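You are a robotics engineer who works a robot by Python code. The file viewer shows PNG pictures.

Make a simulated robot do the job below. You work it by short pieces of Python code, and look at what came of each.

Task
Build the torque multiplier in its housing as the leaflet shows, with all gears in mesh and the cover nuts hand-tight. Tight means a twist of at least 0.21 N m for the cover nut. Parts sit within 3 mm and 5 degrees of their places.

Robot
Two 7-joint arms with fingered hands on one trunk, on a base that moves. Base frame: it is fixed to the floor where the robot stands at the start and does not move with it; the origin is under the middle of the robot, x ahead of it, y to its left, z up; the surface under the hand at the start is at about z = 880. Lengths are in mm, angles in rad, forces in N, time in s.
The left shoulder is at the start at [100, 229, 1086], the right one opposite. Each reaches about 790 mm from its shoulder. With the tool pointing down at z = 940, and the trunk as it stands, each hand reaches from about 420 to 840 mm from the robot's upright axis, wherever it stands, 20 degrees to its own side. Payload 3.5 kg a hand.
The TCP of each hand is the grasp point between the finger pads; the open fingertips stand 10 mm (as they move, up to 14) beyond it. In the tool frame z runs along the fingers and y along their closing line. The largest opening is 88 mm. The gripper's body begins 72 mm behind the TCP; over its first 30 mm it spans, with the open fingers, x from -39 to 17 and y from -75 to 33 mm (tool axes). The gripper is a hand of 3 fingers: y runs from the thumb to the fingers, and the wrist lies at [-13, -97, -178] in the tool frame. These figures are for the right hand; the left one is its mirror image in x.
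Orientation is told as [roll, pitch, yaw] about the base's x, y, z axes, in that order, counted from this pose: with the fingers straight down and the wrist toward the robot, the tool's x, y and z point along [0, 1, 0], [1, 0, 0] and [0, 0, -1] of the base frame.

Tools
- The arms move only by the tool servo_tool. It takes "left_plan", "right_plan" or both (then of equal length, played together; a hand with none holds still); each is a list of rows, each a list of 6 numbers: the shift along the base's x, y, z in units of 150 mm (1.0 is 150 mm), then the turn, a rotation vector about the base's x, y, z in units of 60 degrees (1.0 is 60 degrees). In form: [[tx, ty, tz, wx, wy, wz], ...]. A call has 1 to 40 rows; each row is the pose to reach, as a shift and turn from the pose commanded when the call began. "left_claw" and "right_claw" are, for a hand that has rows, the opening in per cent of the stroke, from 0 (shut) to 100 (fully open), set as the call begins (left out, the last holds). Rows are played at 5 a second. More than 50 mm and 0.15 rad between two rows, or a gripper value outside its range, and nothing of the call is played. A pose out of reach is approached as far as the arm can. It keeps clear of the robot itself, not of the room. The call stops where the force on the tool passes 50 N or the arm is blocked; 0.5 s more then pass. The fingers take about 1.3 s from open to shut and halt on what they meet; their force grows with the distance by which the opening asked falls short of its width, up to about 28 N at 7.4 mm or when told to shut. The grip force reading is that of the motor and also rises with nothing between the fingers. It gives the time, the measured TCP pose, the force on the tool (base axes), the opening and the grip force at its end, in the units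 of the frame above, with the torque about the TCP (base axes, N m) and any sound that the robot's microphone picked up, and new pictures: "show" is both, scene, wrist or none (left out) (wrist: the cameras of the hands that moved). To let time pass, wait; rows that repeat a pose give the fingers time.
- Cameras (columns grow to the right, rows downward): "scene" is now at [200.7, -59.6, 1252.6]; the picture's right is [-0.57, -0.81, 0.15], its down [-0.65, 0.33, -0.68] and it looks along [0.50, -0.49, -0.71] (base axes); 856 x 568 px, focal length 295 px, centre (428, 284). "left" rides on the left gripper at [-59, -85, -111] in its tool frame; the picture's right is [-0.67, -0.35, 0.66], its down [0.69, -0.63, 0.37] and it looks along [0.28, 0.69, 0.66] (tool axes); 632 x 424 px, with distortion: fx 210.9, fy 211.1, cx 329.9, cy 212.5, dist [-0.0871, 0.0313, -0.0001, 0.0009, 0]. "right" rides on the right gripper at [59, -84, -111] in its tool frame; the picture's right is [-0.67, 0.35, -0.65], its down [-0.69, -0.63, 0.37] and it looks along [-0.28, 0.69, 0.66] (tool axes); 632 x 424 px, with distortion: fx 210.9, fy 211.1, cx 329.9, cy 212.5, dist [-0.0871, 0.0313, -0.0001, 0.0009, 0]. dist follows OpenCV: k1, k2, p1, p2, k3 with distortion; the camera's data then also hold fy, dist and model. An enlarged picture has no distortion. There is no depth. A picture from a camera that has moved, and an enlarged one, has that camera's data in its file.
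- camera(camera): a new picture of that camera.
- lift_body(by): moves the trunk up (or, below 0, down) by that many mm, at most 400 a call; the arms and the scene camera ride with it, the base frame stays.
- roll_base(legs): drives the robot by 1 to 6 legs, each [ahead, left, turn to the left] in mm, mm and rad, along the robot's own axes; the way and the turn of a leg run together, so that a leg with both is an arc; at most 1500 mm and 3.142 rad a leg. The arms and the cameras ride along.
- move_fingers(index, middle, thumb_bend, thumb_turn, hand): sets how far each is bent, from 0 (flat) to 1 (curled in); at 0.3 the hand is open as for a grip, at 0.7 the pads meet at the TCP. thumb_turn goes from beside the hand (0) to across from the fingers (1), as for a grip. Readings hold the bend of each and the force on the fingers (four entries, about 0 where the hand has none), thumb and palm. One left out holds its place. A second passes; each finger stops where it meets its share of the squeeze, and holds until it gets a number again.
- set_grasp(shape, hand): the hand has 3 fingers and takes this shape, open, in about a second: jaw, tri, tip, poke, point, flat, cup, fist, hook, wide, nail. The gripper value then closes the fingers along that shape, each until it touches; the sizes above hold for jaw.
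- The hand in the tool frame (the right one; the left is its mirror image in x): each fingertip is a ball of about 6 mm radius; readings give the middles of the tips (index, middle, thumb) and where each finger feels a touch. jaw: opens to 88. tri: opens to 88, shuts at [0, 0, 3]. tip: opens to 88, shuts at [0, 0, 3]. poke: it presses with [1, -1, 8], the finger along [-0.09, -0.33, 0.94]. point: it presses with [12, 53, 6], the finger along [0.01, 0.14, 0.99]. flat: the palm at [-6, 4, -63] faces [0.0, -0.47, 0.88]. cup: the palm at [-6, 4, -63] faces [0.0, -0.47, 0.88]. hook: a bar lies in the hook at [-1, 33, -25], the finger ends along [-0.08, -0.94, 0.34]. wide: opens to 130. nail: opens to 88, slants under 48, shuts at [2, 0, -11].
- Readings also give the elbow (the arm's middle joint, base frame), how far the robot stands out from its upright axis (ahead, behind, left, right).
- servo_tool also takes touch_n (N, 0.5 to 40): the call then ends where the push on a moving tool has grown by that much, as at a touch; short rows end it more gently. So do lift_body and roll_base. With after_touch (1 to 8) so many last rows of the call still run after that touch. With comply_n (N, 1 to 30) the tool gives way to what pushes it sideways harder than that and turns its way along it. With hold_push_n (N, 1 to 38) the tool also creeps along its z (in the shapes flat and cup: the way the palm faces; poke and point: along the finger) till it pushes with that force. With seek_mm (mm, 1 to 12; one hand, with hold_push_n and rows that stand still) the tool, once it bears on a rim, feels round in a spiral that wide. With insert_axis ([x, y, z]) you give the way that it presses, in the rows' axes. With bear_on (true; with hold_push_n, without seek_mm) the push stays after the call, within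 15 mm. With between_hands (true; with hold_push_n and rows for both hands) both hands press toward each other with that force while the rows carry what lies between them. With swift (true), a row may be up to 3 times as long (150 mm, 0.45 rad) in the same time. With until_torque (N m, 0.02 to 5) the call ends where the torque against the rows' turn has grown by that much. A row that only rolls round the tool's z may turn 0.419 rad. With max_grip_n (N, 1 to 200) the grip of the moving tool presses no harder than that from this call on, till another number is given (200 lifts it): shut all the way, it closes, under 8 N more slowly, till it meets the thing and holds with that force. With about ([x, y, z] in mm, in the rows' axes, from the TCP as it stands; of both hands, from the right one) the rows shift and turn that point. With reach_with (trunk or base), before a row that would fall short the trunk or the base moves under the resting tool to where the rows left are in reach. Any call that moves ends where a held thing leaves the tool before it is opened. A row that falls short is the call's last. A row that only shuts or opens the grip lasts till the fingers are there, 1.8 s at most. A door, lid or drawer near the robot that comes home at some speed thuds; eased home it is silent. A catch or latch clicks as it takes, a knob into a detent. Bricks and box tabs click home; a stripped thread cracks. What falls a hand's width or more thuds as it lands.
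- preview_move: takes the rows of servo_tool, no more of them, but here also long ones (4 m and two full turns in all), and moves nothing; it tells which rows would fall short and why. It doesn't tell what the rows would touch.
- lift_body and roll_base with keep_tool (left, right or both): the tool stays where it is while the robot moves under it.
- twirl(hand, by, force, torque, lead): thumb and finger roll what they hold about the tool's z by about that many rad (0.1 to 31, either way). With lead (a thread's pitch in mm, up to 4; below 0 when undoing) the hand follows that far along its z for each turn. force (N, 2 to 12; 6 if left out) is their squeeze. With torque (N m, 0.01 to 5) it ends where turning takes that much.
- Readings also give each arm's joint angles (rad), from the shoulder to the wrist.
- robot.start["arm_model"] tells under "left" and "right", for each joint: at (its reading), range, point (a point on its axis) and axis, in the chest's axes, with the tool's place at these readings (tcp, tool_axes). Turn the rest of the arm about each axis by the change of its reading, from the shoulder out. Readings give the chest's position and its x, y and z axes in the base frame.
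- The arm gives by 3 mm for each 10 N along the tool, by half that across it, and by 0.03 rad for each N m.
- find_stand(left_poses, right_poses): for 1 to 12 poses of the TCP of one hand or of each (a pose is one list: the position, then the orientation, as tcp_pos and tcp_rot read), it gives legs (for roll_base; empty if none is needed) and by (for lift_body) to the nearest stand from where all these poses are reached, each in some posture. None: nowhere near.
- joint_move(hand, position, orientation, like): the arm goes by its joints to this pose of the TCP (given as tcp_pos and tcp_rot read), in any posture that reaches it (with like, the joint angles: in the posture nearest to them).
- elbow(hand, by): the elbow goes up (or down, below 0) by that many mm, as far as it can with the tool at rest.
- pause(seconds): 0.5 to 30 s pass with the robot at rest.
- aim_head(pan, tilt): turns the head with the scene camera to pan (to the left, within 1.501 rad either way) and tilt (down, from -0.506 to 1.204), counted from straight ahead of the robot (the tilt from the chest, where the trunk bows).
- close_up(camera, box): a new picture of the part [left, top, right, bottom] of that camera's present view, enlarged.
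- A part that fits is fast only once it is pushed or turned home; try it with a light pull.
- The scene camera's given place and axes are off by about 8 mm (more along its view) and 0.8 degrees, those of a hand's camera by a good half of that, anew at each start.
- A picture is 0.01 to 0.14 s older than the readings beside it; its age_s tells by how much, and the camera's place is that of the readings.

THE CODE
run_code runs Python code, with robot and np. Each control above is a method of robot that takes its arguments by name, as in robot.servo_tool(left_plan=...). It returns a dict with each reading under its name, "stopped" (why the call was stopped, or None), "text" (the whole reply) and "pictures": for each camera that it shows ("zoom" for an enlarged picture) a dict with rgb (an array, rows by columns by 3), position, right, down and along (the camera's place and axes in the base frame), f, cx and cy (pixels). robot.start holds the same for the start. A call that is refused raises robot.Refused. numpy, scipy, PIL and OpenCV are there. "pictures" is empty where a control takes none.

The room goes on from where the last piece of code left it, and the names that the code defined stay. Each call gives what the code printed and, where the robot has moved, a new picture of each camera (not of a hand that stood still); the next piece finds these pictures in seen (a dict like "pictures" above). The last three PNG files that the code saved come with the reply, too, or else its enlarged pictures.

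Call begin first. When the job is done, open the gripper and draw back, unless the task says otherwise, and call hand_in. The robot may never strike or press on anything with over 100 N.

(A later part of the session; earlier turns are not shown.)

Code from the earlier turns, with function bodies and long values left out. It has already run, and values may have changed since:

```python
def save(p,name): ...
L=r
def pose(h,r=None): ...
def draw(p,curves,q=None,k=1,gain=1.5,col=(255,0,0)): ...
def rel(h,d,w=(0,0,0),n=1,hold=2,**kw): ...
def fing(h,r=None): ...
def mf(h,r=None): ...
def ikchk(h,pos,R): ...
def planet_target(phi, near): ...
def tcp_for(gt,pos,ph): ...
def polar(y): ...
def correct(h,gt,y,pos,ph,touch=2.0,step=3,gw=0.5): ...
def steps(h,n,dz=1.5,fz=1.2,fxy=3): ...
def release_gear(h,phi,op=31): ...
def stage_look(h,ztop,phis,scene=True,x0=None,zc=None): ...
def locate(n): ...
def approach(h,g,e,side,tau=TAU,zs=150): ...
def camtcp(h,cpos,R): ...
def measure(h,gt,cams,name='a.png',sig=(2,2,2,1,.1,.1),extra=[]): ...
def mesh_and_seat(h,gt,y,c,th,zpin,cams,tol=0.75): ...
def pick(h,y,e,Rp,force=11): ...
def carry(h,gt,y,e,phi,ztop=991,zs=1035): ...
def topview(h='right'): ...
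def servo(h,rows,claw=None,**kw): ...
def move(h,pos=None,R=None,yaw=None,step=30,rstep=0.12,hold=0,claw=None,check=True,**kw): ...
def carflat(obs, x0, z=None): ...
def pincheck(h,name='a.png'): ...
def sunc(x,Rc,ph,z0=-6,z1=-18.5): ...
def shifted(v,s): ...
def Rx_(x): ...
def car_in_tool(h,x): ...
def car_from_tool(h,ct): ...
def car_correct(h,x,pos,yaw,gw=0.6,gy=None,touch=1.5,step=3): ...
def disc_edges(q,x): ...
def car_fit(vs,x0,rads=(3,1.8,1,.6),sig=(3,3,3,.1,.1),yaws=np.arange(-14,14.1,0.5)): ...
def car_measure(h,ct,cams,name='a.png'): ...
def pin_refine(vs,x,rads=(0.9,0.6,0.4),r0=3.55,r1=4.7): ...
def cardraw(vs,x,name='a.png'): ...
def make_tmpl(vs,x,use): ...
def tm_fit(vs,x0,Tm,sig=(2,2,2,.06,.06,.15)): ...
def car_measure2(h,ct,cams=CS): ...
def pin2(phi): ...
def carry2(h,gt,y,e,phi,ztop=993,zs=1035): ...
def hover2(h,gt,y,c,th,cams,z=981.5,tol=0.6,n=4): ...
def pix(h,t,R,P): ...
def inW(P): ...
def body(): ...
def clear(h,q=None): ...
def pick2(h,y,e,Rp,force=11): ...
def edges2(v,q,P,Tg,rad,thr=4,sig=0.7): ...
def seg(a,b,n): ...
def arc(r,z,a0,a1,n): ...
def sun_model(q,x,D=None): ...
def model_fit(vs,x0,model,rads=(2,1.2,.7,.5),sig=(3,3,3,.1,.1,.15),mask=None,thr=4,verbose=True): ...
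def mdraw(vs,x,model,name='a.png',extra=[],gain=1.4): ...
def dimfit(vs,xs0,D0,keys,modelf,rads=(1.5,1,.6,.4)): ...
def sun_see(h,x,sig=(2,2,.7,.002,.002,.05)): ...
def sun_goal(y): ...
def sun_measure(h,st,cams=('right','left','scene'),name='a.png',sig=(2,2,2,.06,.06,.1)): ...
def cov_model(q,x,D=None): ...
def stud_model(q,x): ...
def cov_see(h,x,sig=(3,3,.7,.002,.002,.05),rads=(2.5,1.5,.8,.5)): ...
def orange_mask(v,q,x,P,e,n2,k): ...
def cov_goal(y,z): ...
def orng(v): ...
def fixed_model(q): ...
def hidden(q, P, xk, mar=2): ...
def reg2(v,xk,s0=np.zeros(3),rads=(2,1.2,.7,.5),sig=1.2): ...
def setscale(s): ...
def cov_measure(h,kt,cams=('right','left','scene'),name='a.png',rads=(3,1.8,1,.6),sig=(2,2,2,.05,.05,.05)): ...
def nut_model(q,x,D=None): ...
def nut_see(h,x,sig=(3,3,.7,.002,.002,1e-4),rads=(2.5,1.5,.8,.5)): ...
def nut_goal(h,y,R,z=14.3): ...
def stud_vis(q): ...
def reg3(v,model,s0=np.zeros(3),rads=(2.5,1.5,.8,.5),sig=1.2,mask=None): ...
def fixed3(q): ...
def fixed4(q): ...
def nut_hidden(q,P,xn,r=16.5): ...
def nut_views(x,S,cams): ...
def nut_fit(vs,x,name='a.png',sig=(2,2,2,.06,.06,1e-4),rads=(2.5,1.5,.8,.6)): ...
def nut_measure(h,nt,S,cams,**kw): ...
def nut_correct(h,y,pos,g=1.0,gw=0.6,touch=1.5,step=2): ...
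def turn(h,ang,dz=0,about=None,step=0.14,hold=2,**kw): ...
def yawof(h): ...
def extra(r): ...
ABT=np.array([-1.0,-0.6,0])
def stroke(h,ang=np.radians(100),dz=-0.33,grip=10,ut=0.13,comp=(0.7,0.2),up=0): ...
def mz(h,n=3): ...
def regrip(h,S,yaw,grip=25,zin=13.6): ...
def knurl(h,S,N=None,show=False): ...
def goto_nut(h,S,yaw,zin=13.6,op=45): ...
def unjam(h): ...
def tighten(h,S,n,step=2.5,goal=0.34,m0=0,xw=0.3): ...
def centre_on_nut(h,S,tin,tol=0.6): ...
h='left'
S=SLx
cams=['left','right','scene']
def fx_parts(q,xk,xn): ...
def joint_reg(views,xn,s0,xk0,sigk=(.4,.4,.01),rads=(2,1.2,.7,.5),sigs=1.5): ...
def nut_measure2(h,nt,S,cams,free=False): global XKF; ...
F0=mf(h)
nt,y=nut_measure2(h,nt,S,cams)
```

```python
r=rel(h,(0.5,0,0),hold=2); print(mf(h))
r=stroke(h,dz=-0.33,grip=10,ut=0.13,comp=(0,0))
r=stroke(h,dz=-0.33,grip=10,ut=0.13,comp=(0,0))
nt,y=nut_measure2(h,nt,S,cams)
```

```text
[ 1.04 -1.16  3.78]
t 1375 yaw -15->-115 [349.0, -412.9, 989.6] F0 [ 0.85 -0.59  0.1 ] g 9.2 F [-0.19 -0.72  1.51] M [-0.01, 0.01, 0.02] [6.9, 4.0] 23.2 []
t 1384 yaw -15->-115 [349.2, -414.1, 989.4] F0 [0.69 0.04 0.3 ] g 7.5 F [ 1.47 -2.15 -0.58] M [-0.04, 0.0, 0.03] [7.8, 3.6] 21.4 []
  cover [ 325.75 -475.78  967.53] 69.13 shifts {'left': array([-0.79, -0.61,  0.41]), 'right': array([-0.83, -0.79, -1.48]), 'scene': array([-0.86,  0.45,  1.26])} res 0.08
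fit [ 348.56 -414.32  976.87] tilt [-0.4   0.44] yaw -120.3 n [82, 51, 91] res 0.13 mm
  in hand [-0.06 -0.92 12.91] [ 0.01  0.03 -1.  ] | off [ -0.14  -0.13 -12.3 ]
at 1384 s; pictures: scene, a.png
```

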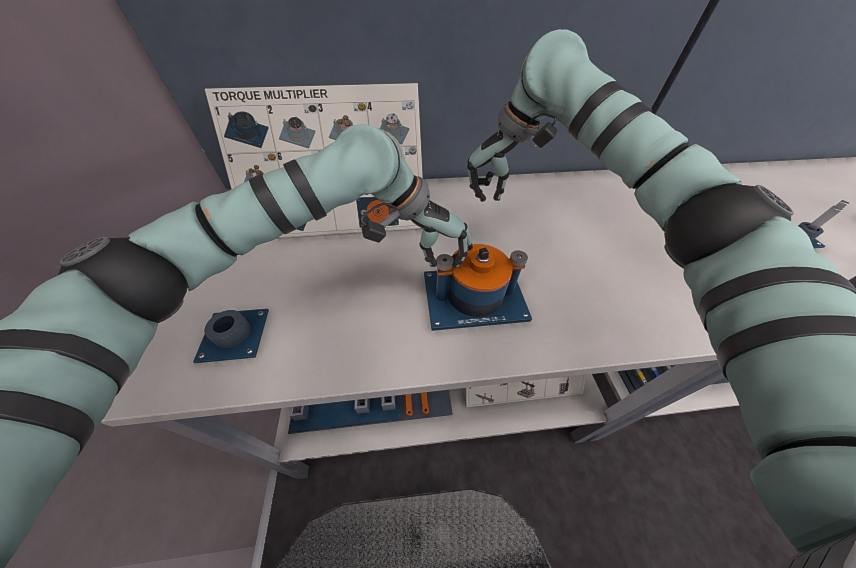

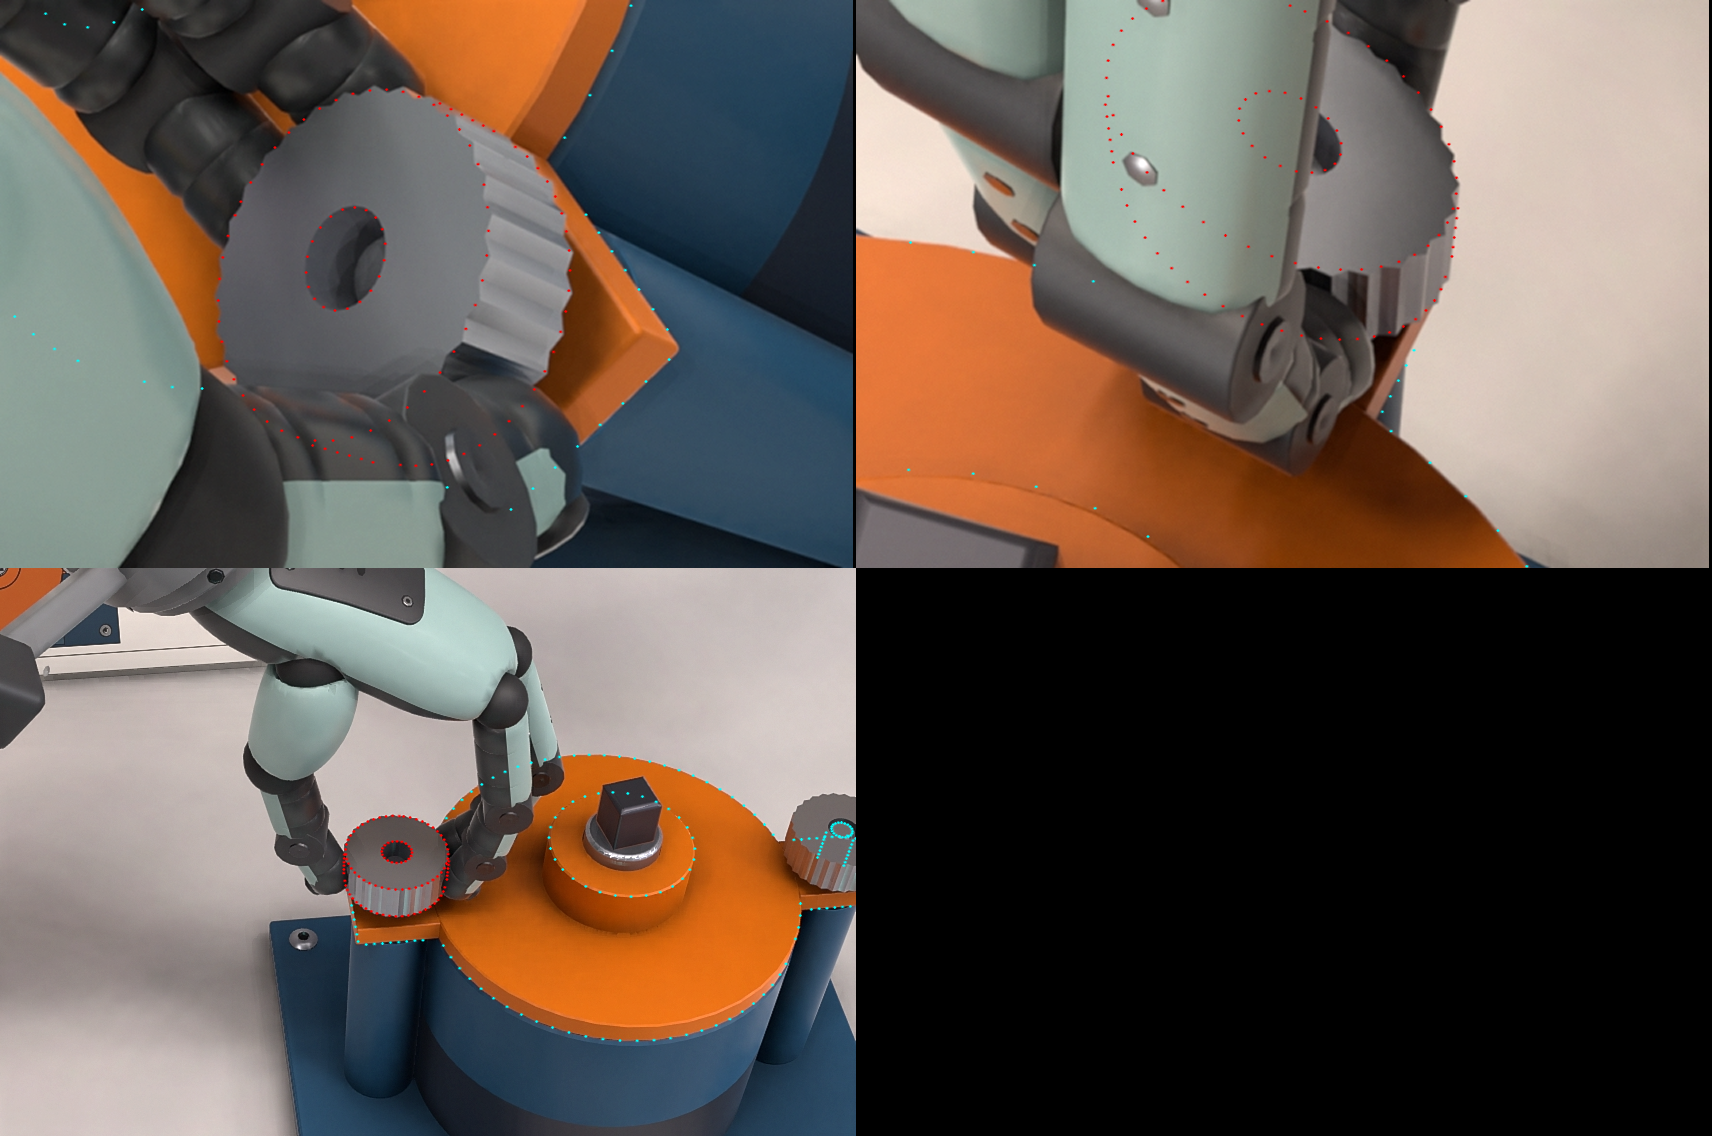

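```python
r=rel(h,(-0.3,0.1,0),hold=1)
for i in range(6):
    r=stroke(h,dz=-0.33,grip=10,ut=0.13,comp=(0,0),up=0.6 if i==0 else 0)
    if r['stopped']: break
nt,y=nut_measure2(h,nt,S,cams)
```

```text
t 1395 yaw -15->-115 [348.0, -412.7, 988.1] F0 [-0.08  0.    0.24] g 9.0 F [ 1.25 -1.53 -0.12] M [0.0, 0.01, 0.03] [6.5, 4.3] 22.7 []
t 1404 yaw -15->-115 [349.1, -413.1, 988.1] F0 [0.17 0.19 0.16] g 8.9 F [ 5.36 -2.01  1.33] M [0.01, 0.01, 0.04] [7.3, 4.1] 19.1 []
t 1415 yaw -15->-115 [348.2, -415.5, 989.4] F0 [ 0.42 -0.47  0.14] g 10.0 F [ 1.26 -3.98  0.76] M [-0.03, -0.02, 0.02] [8.9, 4.9] 21.0 []
t 1425 yaw -15->-115 [347.2, -413.0, 988.0] F0 [0.23 0.25 0.05] g 7.0 F [ 4.04 -2.13  0.03] M [-0.01, -0.05, 0.0] [5.0, 4.9] 21.8 []
t 1436 yaw -15->-115 [349.5, -412.9, 988.1] F0 [-1.18  0.37 -0.01] g 9.9 F [ 2.41 -1.55  0.08] M [-0.01, -0.01, 0.04] [6.6, 4.0] 22.5 []
t 1445 yaw -15->-115 [348.9, -414.1, 989.0] F0 [-0.14 -0.36  0.25] g 9.3 F [ 0.13 -1.42  0.57] M [-0.04, 0.02, 0.02] [7.4, 4.0] 22.3 []
  cover [ 325.75 -475.78  967.53] 69.13 shifts {'left': array([-1.29, -0.26, -0.43]), 'right': array([-0.07, -0.53, -1.4 ]), 'scene': array([-0.7 ,  0.29,  1.  ])} res 0.08
fit [ 348.52 -414.53  974.75] tilt [-0.69  0.52] yaw -120.6 n [81, 51, 94] res 0.12 mm
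  in hand [ 0.89 -0.74 13.81] [ 0.    0.02 -1.  ] | off [ -0.17  -0.34 -14.42]
at 1445 s; pictures: scene, a.png
```

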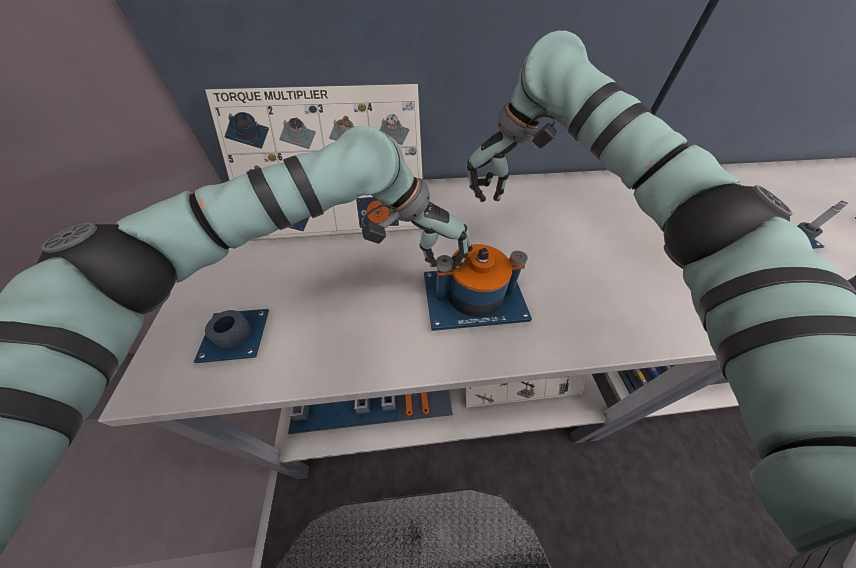

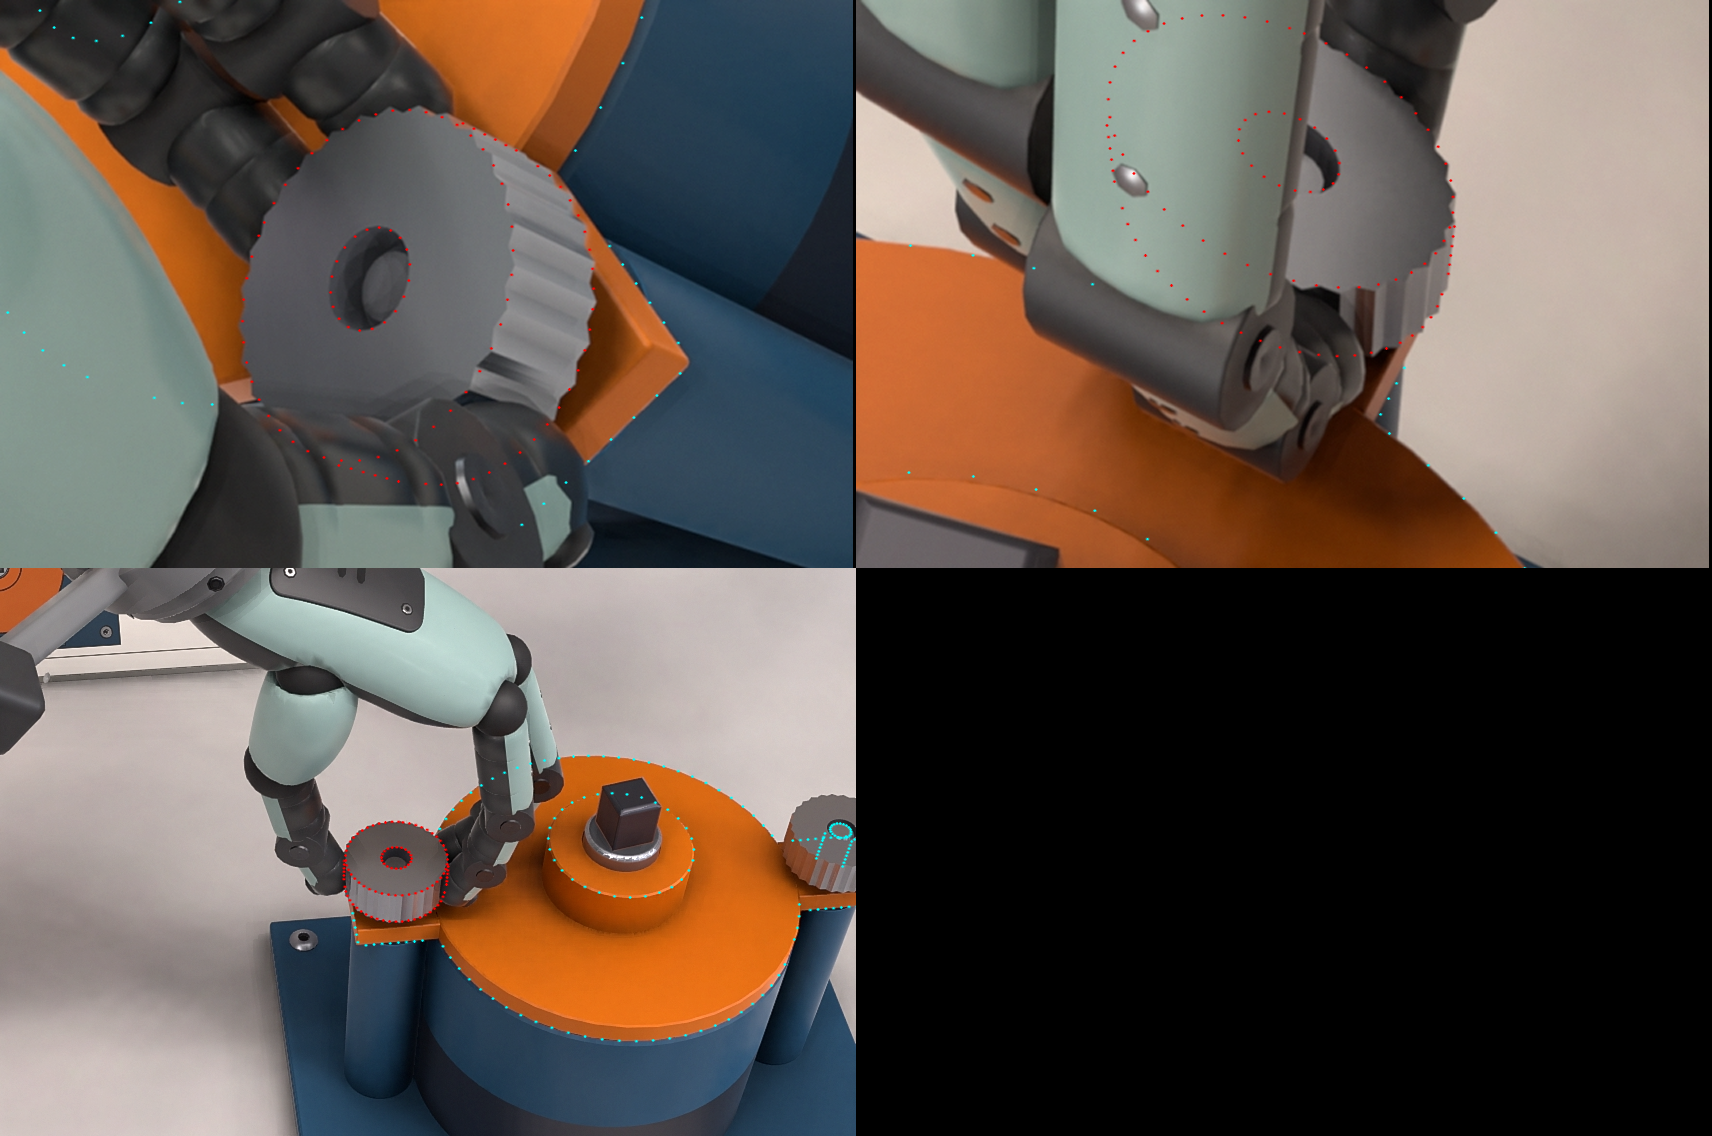

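```python
cp=(0.6,-0.5)
r=rel(h,(cp[0],cp[1],0),hold=1)
for i in range(5):
    r=stroke(h,dz=-0.33,grip=10,ut=0.13,comp=cp)
    if r['stopped']: break
nt,y=nut_measure2(h,nt,S,cams)
```

```text
t 1455 yaw -15->-115 [348.9, -414.0, 988.4] F0 [-0.4   0.43  0.23] g 9.6 F [3.27 0.38 1.16] M [0.03, -0.01, 0.04] [5.7, 3.5] 21.9 []
t 1464 yaw -15->-115 [348.4, -413.5, 986.9] F0 [-0.46  0.17  0.08] g 8.5 F [-1.69 -0.02  1.7 ] M [0.02, 0.02, 0.04] [7.3, 3.9] 22.1 []
t 1474 yaw -15->-115 [349.4, -413.3, 987.6] F0 [ 0.19 -0.01  0.04] g 8.6 F [-1.99 -2.14  0.18] M [0.01, 0.0, 0.04] [7.6, 4.3] 21.7 []
t 1483 yaw -15->-115 [349.2, -414.5, 986.5] F0 [-0.03  0.14  0.15] g 8.3 F [ 1.53 -1.88  0.07] M [0.0, -0.01, 0.07] [7.2, 3.6] 22.3 []
t 1493 yaw -15->-115 [347.6, -414.3, 988.0] F0 [-0.31 -0.23  0.05] g 7.2 F [-2.92  0.1  -0.07] M [0.0, -0.03, 0.06] [7.9, 3.9] 21.8 []
  cover [ 325.75 -475.78  967.53] 69.13 shifts {'left': array([ 0.09,  0.  , -0.6 ]), 'right': array([-0.46, -0.99,  0.29]), 'scene': array([-0.76,  0.22,  1.08])} res 0.08
fit [ 348.42 -414.34  973.24] tilt [-0.47  0.42] yaw -120.4 n [81, 54, 89] res 0.12 mm
  in hand [ 0.59 -0.77 14.15] [ 0.01  0.02 -1.  ] | off [ -0.28  -0.15 -15.92]
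at 1493 s; pictures: scene, a.png
```

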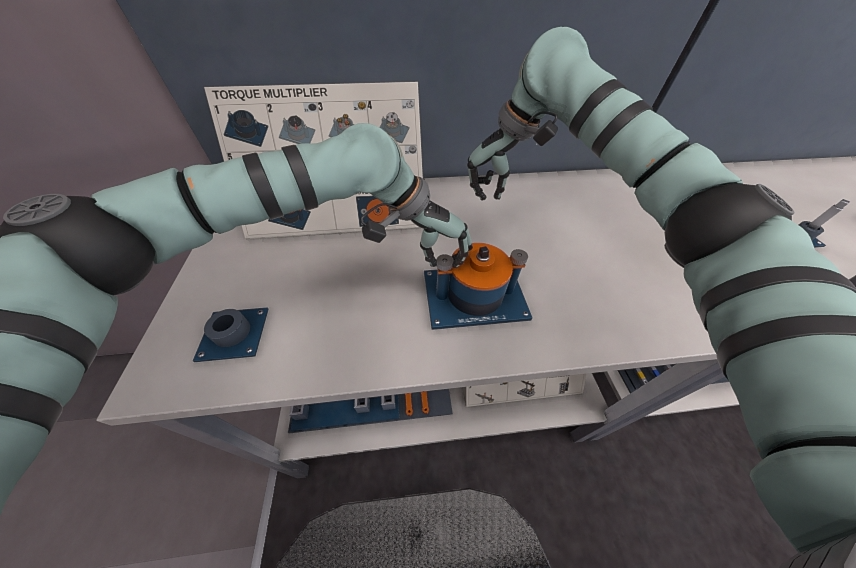

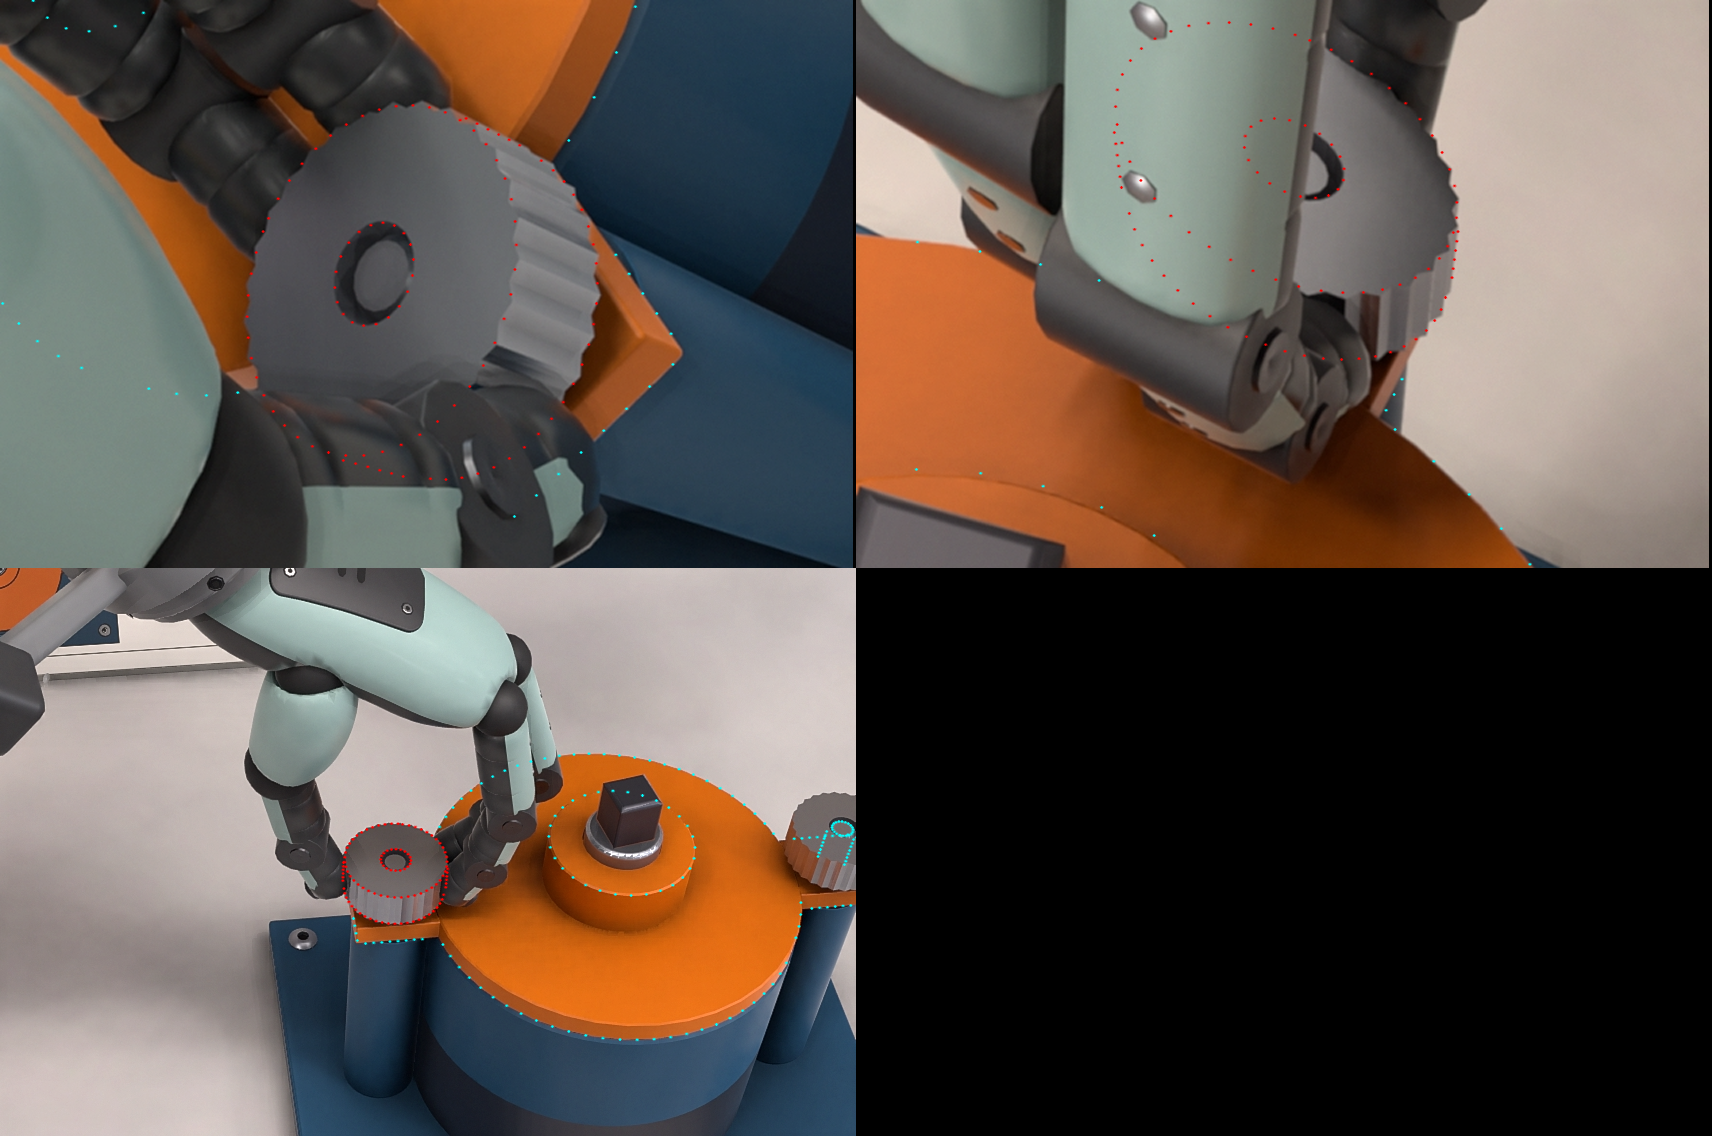

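```python
for i in range(3):
    r=stroke(h,dz=-0.3,grip=16,ut=0.12,comp=(0.3,-0.5),up=-0.3 if i==0 else 0)
    if r['stopped'] or r[h+'_moment'][2]>0.12: break
print(r['stopped'],mz(h))
nt,y=nut_measure2(h,nt,S,cams); fing(h)
```

```text
t 1503 yaw -15->-68 [349.2, -414.6, 985.9] F0 [ 0.55 -0.68  0.12] g 14.3 F [-0.2 -1.5  1.5] M [-0.04, 0.01, 0.11] [10.9, 6.1] 19.1 ['stopped in row 8 (left hand): the torque grew by the amount asked; the commanded pose is now the measured one']
stopped in row 8 (left hand): the torque grew by the amount asked; the commanded pose is now the measured one 0.06
  cover [ 325.75 -475.78  967.53] 69.13 shifts {'left': array([-0.5 , -1.05,  0.64]), 'right': array([-0.5 , -0.89,  0.41]), 'scene': array([-0.78,  0.26,  1.18])} res 0.08
fit [ 348.36 -414.25  973.16] tilt [0.04 0.11] yaw -73.7 n [78, 56, 50] res 0.12 mm
  in hand [ 0.13 -2.01 13.32] [ 0.01  0.04 -1.  ] | off [ -0.34  -0.07 -16.01]
 w 18.7 tips [[-5.5, 15.0, 4.0], [9.1, 14.8, 3.0], [0.6, -19.9, 2.9]] ff [11.2, 5.9, 0.1, 0.0, 15.0, 0.0]
at 1505 s; pictures: scene, left, a.png
```

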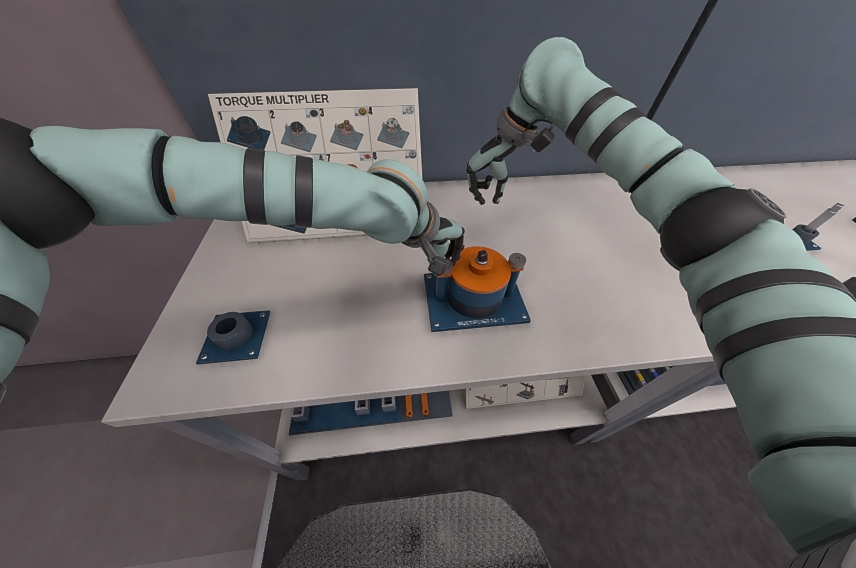

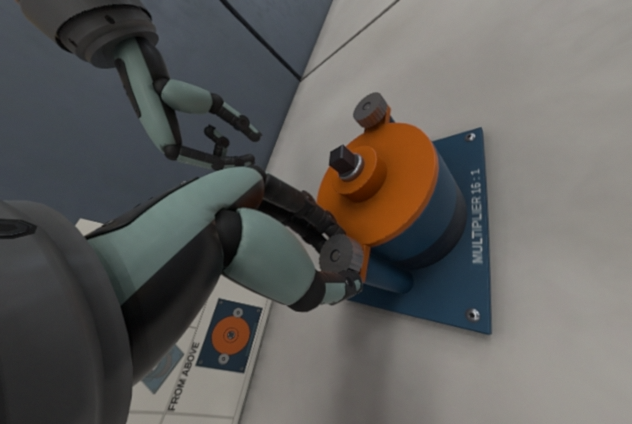

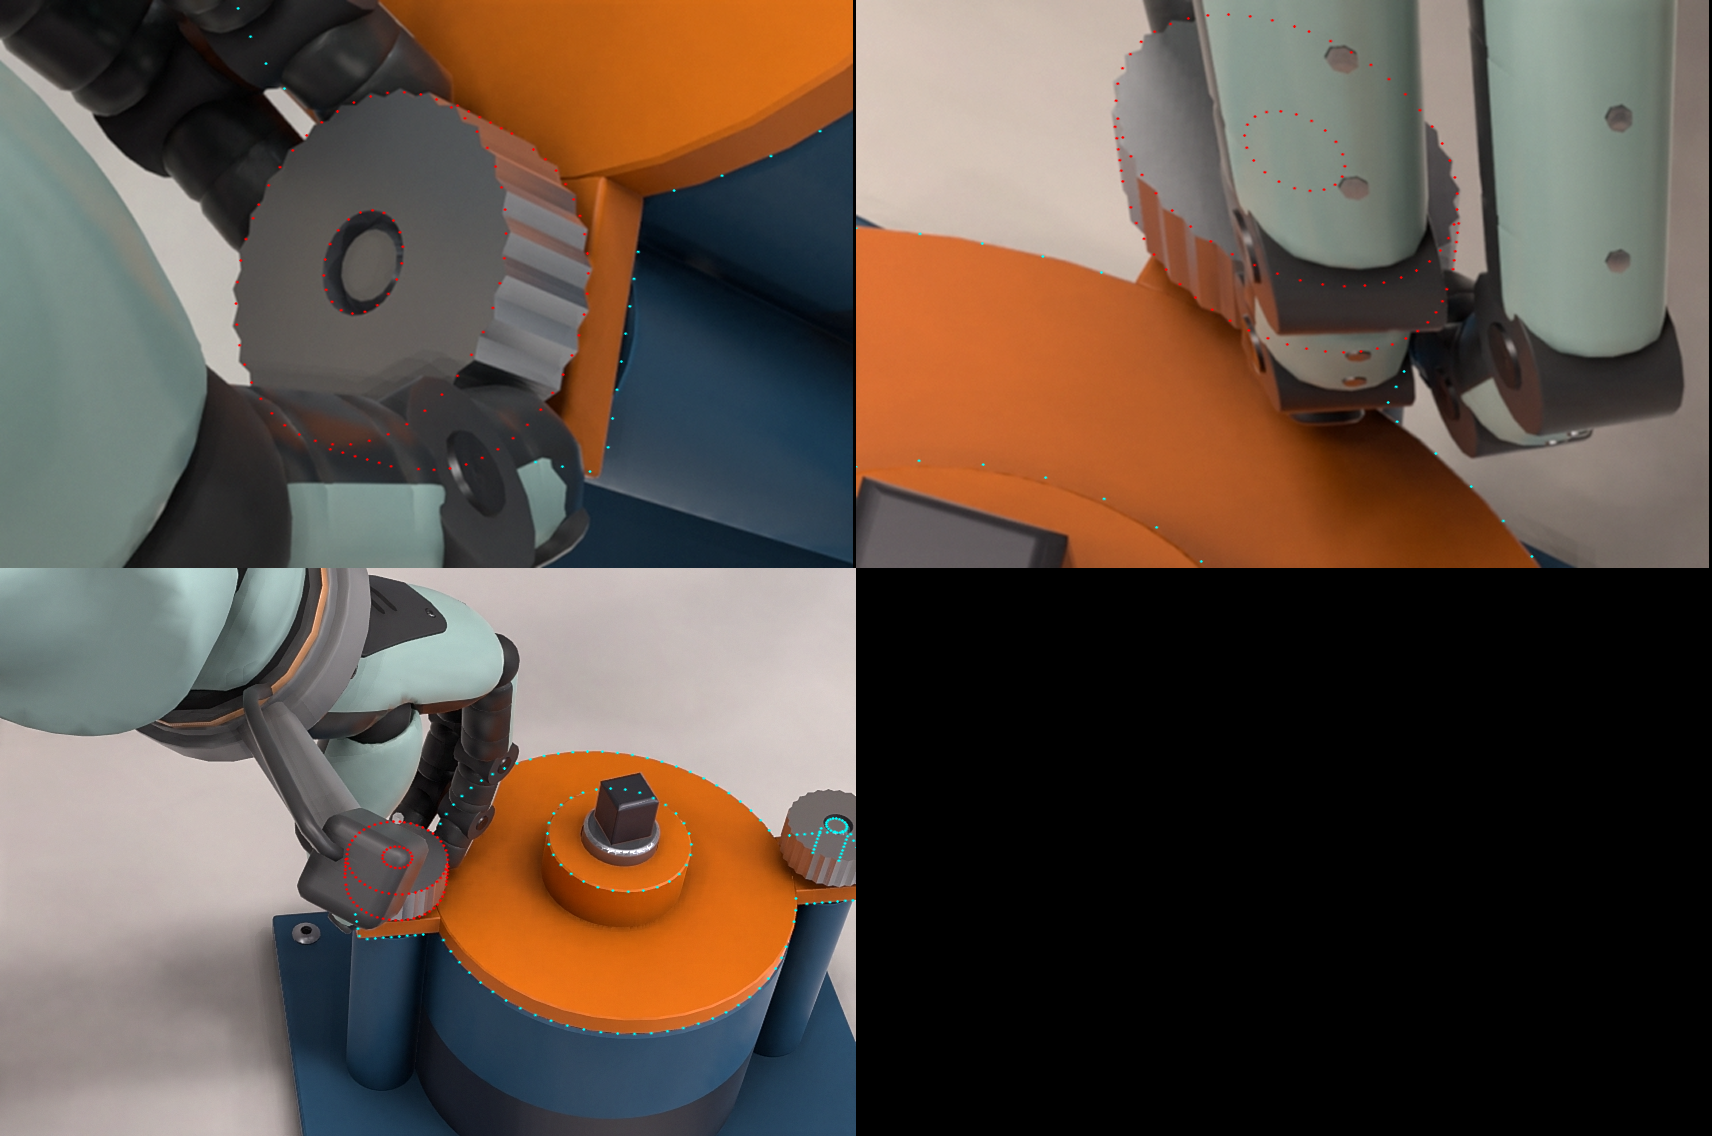

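```python
def tighten2(h,S,n,step=2.5,goal=0.33,m0=0,dx=0.0,kx=0.0,fx=0):
    P=360/28
    ph,_,ih=knurl(h,S,28); tot=0; F=mf(h); log=[]
    for i in range(n):
        R=pose(h)[1]; Ft=R.T@F; ey=np.clip(0.1*Ft[1],-.4,.4); ex_=dx+np.clip(kx*(Ft[0]-fx),-.6,.6)
        r=rel(h,(R@[ex_,ey,0])*[1,1,0],(0,0,np.radians(-step)),hold=2); m=mz(h,3)-m0; p2,amp,ih=knurl(h,S,28); d=(p2-ph+P/2+2)%P-P/2-2; tot+=d; ph=p2
        F=mf(h); lever=pose(h)[1]@ih; ma=m-(lever[0]*F[1]-lever[1]*F[0])/1000; ff=L[h+'_finger forces']; tp=np.array(L[h+'_fingertips']); log.append((ma,tot))
        print('yaw %.1f Mz %.3f (axis %.3f) nut %+.1f tot %.1f amp %.2f'%(yawof(h),m,ma,d,tot,amp),'Ft',pose(h)[1].T@F,[ff[j] for j in (0,1,4)],ih,'tipx',tp[:,0],extra(r))
        if min(m,ma)>goal or r['stopped'] or ff[4]<6 or np.linalg.norm(F)>14 or abs(ih[0])>4.5: break
    save(draw(knurl.v,[],None,1.35,1.3),'a.png'); return log
regrip.z=973.1
m0=regrip(h,S,-20,grip=20)
log=tighten2(h,S,8,step=3,m0=m0)
```

```text
fit [ 349.05 -414.16  972.51] tilt [ 0.28 -0.35] yaw -0.0 n [93, 53] res 0.12 mm
  recentre [-0.45 -0.4  -0.85]
fit [ 349.07 -414.23  972.5 ] tilt [ 0.12 -0.57] yaw 0.0 n [95, 52] res 0.11 mm
  recentre [ 0.97 -0.15  0.16]
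 w 19.8 tips [[-5.1, 16.0, 3.1], [9.0, 16.0, 2.7], [0.6, -18.8, 1.7]] ff [11.9, 6.3, 0.0, 0.1, 19.6, 0.1]
[-1.55  0.6   0.18] 19.6 Mz open 0.003
yaw -22.9 Mz 0.050 (axis 0.049) nut -0.4 tot -0.4 amp 0.15 Ft [ 0.89 -1.84 -0.04] [11.2, 6.2, 19.6] [ 0.75 -1.15 13.16] tipx [-4.9  9.  -0.6] []
yaw -25.6 Mz 0.110 (axis 0.109) nut -0.8 tot -1.2 amp 0.15 Ft [ 0.56 -1.6  -1.34] [11.4, 6.7, 19.6] [ 0.63 -0.91 13.12] tipx [-4.9  9.  -0.4] []
yaw -28.4 Mz 0.150 (axis 0.149) nut -2.2 tot -3.4 amp 0.17 Ft [ 0.19 -1.83 -0.32] [11.2, 6.9, 19.7] [ 0.49 -0.99 13.14] tipx [-4.9  9.  -0.4] []
yaw -31.9 Mz 0.167 (axis 0.164) nut -3.9 tot -7.3 amp 0.19 Ft [-1.2  -1.89  0.45] [11.0, 7.1, 19.9] [ 0.65 -1.37 12.95] tipx [-4.9  9.  -0.4] []
yaw -34.5 Mz 0.157 (axis 0.154) nut -3.2 tot -10.5 amp 0.20 Ft [-0.66 -2.08 -1.2 ] [11.0, 7.7, 20.0] [ 0.88 -1.44 12.53] tipx [-4.9  9.  -0.4] []
yaw -37.4 Mz 0.157 (axis 0.158) nut -2.9 tot -13.4 amp 0.19 Ft [-0.15  0.98  0.12] [12.2, 8.2, 19.0] [ 0.91 -1.15 12.71] tipx [-4.9  9.  -0.4] []
yaw -40.7 Mz 0.177 (axis 0.174) nut -2.9 tot -16.3 amp 0.18 Ft [-1.02 -1.55 -0.07] [11.5, 7.3, 20.1] [ 0.91 -1.24 12.83] tipx [-4.9  9.  -0.4] []
yaw -43.3 Mz 0.163 (axis 0.161) nut -2.4 tot -18.7 amp 0.18 Ft [-0.74 -2.11 -0.13] [11.5, 7.0, 20.1] [ 0.86 -1.3  12.81] tipx [-4.9  9.  -0.4] []
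at 1531 s; pictures: scene, left, a.png
```

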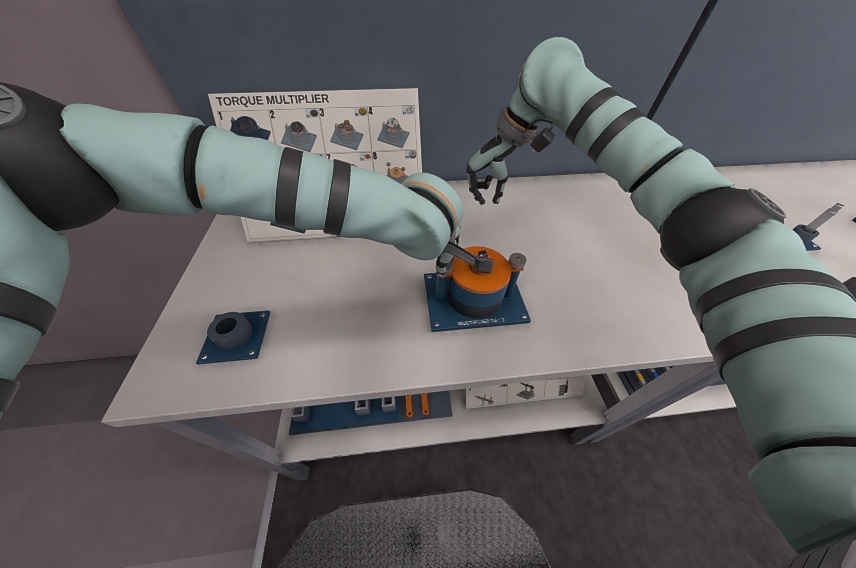

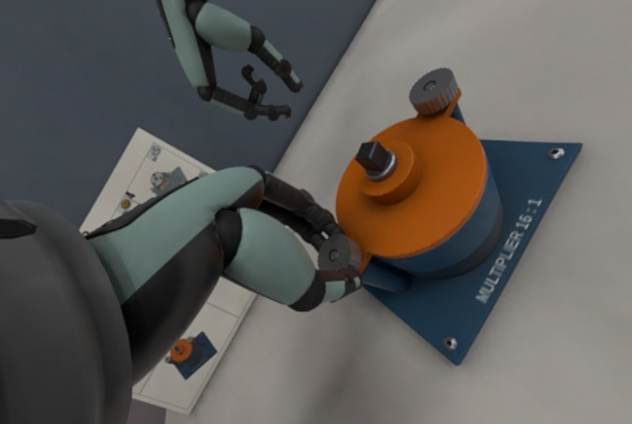

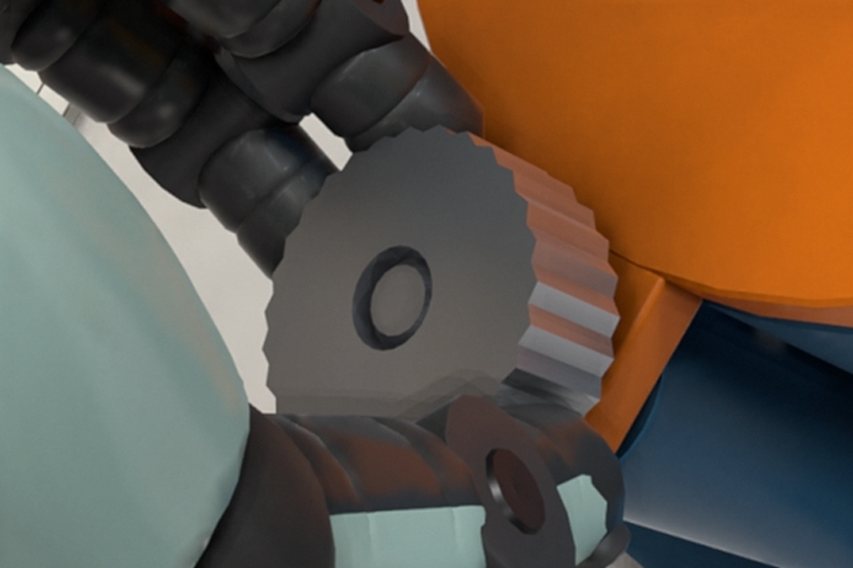

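```python
log=tighten2(h,S,14,step=3.5,m0=m0,goal=0.33)
```

```text
yaw -47.1 Mz 0.103 (axis 0.101) nut -5.7 tot -5.7 amp 0.17 Ft [-2.66  0.6   0.07] [13.4, 7.2, 19.2] [ 0.92 -1.44 12.59] tipx [-4.9  9.   0.7] []
yaw -50.7 Mz 0.123 (axis 0.120) nut -2.0 tot -7.7 amp 0.18 Ft [-2.35 -1.19 -0.03] [12.7, 6.5, 19.6] [ 0.83 -1.31 13.  ] tipx [-4.9  9.   0.2] []
yaw -54.3 Mz 0.120 (axis 0.119) nut -3.3 tot -11.0 amp 0.17 Ft [-0.91 -0.02 -1.24] [13.0, 7.1, 19.6] [ 1.04 -1.19 12.72] tipx [-4.9  9.   0.2] []
yaw -58.0 Mz 0.140 (axis 0.139) nut -3.2 tot -14.2 amp 0.16 Ft [-3.02  0.6  -0.46] [12.8, 6.4, 18.1] [ 0.81 -1.13 13.08] tipx [-4.9  9.  -0.7] []
yaw -61.1 Mz 0.133 (axis 0.131) nut -3.0 tot -17.3 amp 0.15 Ft [-1.98 -0.93 -1.02] [12.0, 6.8, 18.4] [ 0.94 -1.34 12.94] tipx [-4.9  8.9 -0.7] []
yaw -64.6 Mz 0.140 (axis 0.137) nut -4.1 tot -21.4 amp 0.16 Ft [-2.02 -1.02 -1.1 ] [11.8, 7.2, 19.5] [ 1.25 -1.4  12.96] tipx [-4.9  8.9  1.5] []
yaw -68.2 Mz 0.143 (axis 0.140) nut -3.4 tot -24.8 amp 0.16 Ft [-2.35 -0.55 -1.21] [12.1, 7.4, 19.4] [ 1.12 -1.48 12.81] tipx [-4.9  8.9  1.5] []
yaw -71.3 Mz 0.153 (axis 0.153) nut -2.0 tot -26.8 amp 0.17 Ft [-2.97  1.46  0.03] [13.2, 7.2, 18.5] [ 0.95 -1.18 13.1 ] tipx [-4.9  8.9 -0.1] []
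yaw -75.1 Mz 0.170 (axis 0.168) nut -3.0 tot -29.8 amp 0.17 Ft [-3.05  0.81 -1.  ] [13.4, 7.2, 18.6] [ 0.9  -1.25 12.89] tipx [-4.9  8.9 -0.1] []
yaw -78.6 Mz 0.177 (axis 0.169) nut -2.1 tot -31.9 amp 0.18 Ft [-4.   -2.69 -1.31] [12.4, 6.5, 20.4] [ 0.49 -1.97 12.57] tipx [-4.9  9.7 -0.6] []
yaw -81.8 Mz 0.187 (axis 0.184) nut -4.5 tot -36.4 amp 0.18 Ft [-2.84 -0.02  0.19] [12.0, 6.7, 20.3] [-0.14 -1.58 12.3 ] tipx [-6.7  8.6 -1.5] []
yaw -85.5 Mz 0.180 (axis 0.177) nut -3.4 tot -39.8 amp 0.19 Ft [-2.64 -0.93 -0.06] [12.1, 6.4, 20.6] [-0.27 -1.81 11.97] tipx [-6.7  9.  -1.5] []
yaw -89.0 Mz 0.240 (axis 0.237) nut -3.4 tot -43.2 amp 0.19 Ft [-2.42  0.4  -1.18] [12.5, 7.0, 20.7] [-0.16 -1.58 11.89] tipx [-6.7  9.1 -1.5] []
yaw -92.4 Mz 0.173 (axis 0.175) nut -3.1 tot -46.2 amp 0.16 Ft [-0.61  1.64 -1.37] [15.2, 9.8, 20.6] [ 1.21 -0.85 12.61] tipx [-4.4  9.1 -0.3] []
at 1563 s; pictures: scene, left, a.png
```

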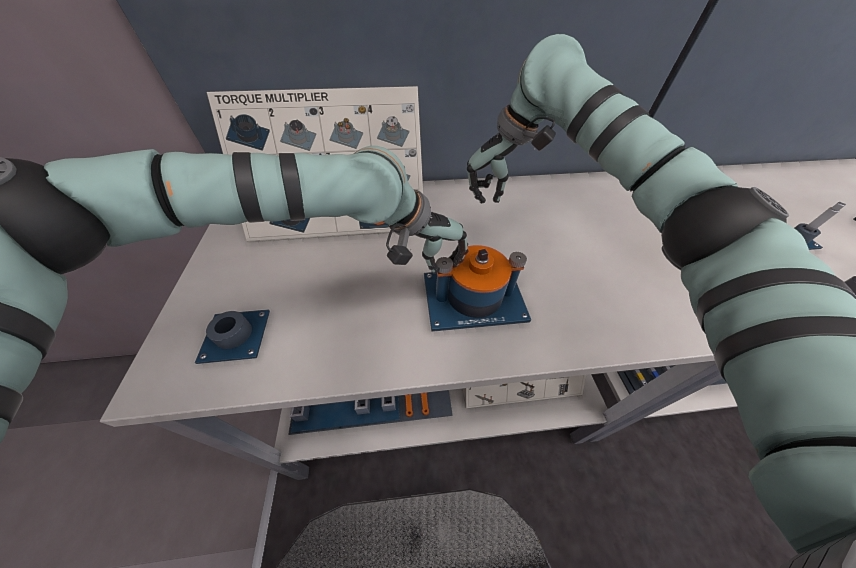

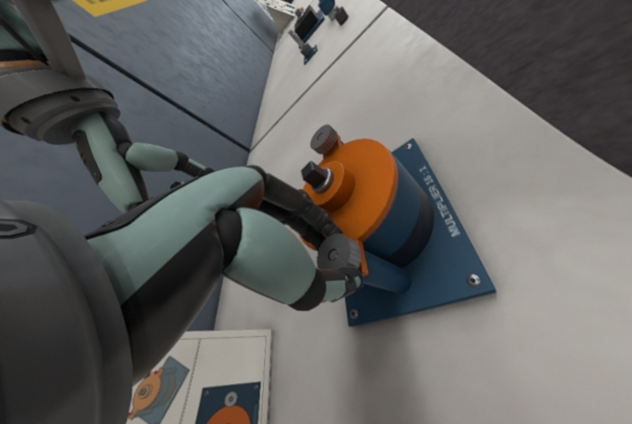

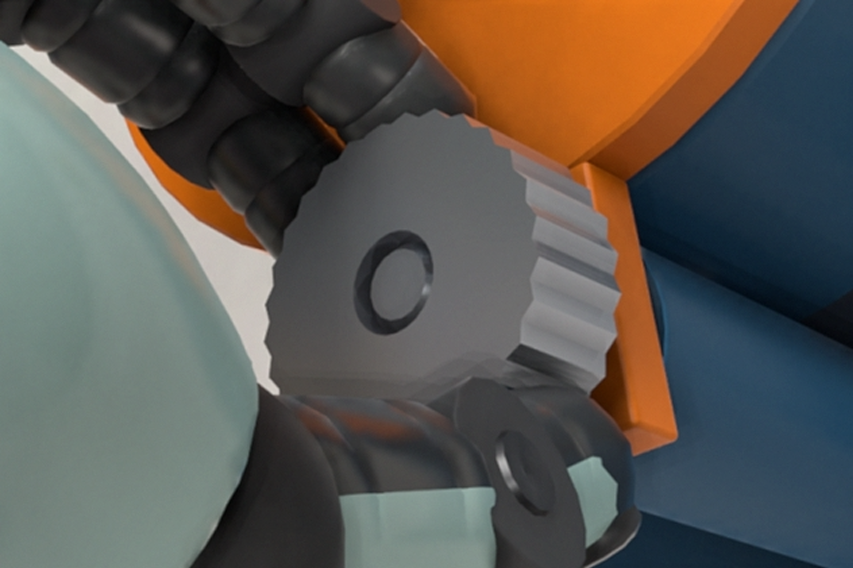

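```python
m0=regrip(h,S,-15,grip=21)
log=tighten2(h,S,16,step=3.5,m0=m0,goal=0.33)
```

```text
fit [ 348.93 -414.14  972.53] tilt [ 0.16 -0.26] yaw 0.0 n [99, 62] res 0.11 mm
  recentre [ 1.51 -0.59 -0.15]
fit [ 348.83 -414.05  972.52] tilt [ 0.35 -0.15] yaw 0.0 n [88, 63] res 0.12 mm
  recentre [-0.02 -0.05 -0.34]
 w 21.0 tips [[-4.9, 17.0, 3.0], [10.5, 17.8, 2.9], [0.1, -18.0, 2.1]] ff [12.0, 6.9, 0.0, 0.0, 20.8, 0.0]
[-0.86 -0.36 -0.19] 20.9 Mz open -0.010
yaw -18.4 Mz -0.007 (axis -0.009) nut +0.0 tot 0.0 amp 0.20 Ft [-2.79 -3.61 -0.12] [11.6, 7.3, 21.7] [-0.1  -1.46 13.02] tipx [-4.9  9.3 -1.1] []
yaw -21.7 Mz 0.140 (axis 0.140) nut -0.4 tot -0.3 amp 0.15 Ft [-1.67 -2.91 -1.06] [11.1, 7.4, 21.2] [-0.55 -1.22 12.75] tipx [-6.   9.3 -0.6] []
yaw -25.0 Mz 0.223 (axis 0.223) nut -1.4 tot -1.7 amp 0.15 Ft [-0.29 -1.2  -0.28] [10.6, 7.9, 20.1] [-0.1  -0.98 13.11] tipx [-6.   9.3 -0.6] []
yaw -28.6 Mz 0.233 (axis 0.233) nut -3.8 tot -5.5 amp 0.17 Ft [-0.42 -0.9  -1.35] [11.1, 8.9, 21.2] [ 0.39 -0.73 12.96] tipx [-6.   9.3  0.8] []
yaw -31.8 Mz 0.247 (axis 0.246) nut -3.0 tot -8.5 amp 0.16 Ft [-2.85 -0.57 -1.96] [11.6, 8.3, 20.3] [ 0.16 -0.68 13.02] tipx [-6.   9.3  0.4] []
yaw -35.4 Mz 0.257 (axis 0.256) nut -3.6 tot -12.1 amp 0.18 Ft [-2.79 -0.53 -1.52] [11.5, 8.0, 20.3] [ 0.14 -0.78 13.  ] tipx [-6.   9.3  0.6] []
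yaw -39.0 Mz 0.263 (axis 0.262) nut -2.0 tot -14.1 amp 0.20 Ft [-2.44 -0.5  -1.61] [12.3, 7.9, 20.6] [-0.2  -0.93 12.8 ] tipx [-6.   9.3  0.6] []
yaw -42.4 Mz 0.303 (axis 0.303) nut -3.2 tot -17.3 amp 0.19 Ft [-0.21 -0.79 -1.02] [13.0, 8.6, 22.0] [-0.06 -1.11 12.57] tipx [-6.   9.3 -0.4] []
yaw -46.0 Mz 0.290 (axis 0.290) nut -1.7 tot -19.0 amp 0.19 Ft [-2.32 -1.16 -1.16] [13.4, 7.8, 22.2] [-0.61 -1.03 12.63] tipx [-6.   9.3 -1.4] []
yaw -49.3 Mz 0.300 (axis 0.300) nut -2.5 tot -21.5 amp 0.19 Ft [-1.16 -2.04 -0.35] [12.9, 8.1, 22.4] [-0.61 -1.25 12.71] tipx [-6.   9.3 -1.4] []
yaw -52.9 Mz 0.347 (axis 0.346) nut -4.5 tot -26.0 amp 0.18 Ft [-1.16 -2.62 -0.09] [11.9, 8.6, 22.7] [ 0.03 -1.04 12.94] tipx [-6.   9.3  0. ] []
at 1596 s; pictures: scene, left, a.png
```

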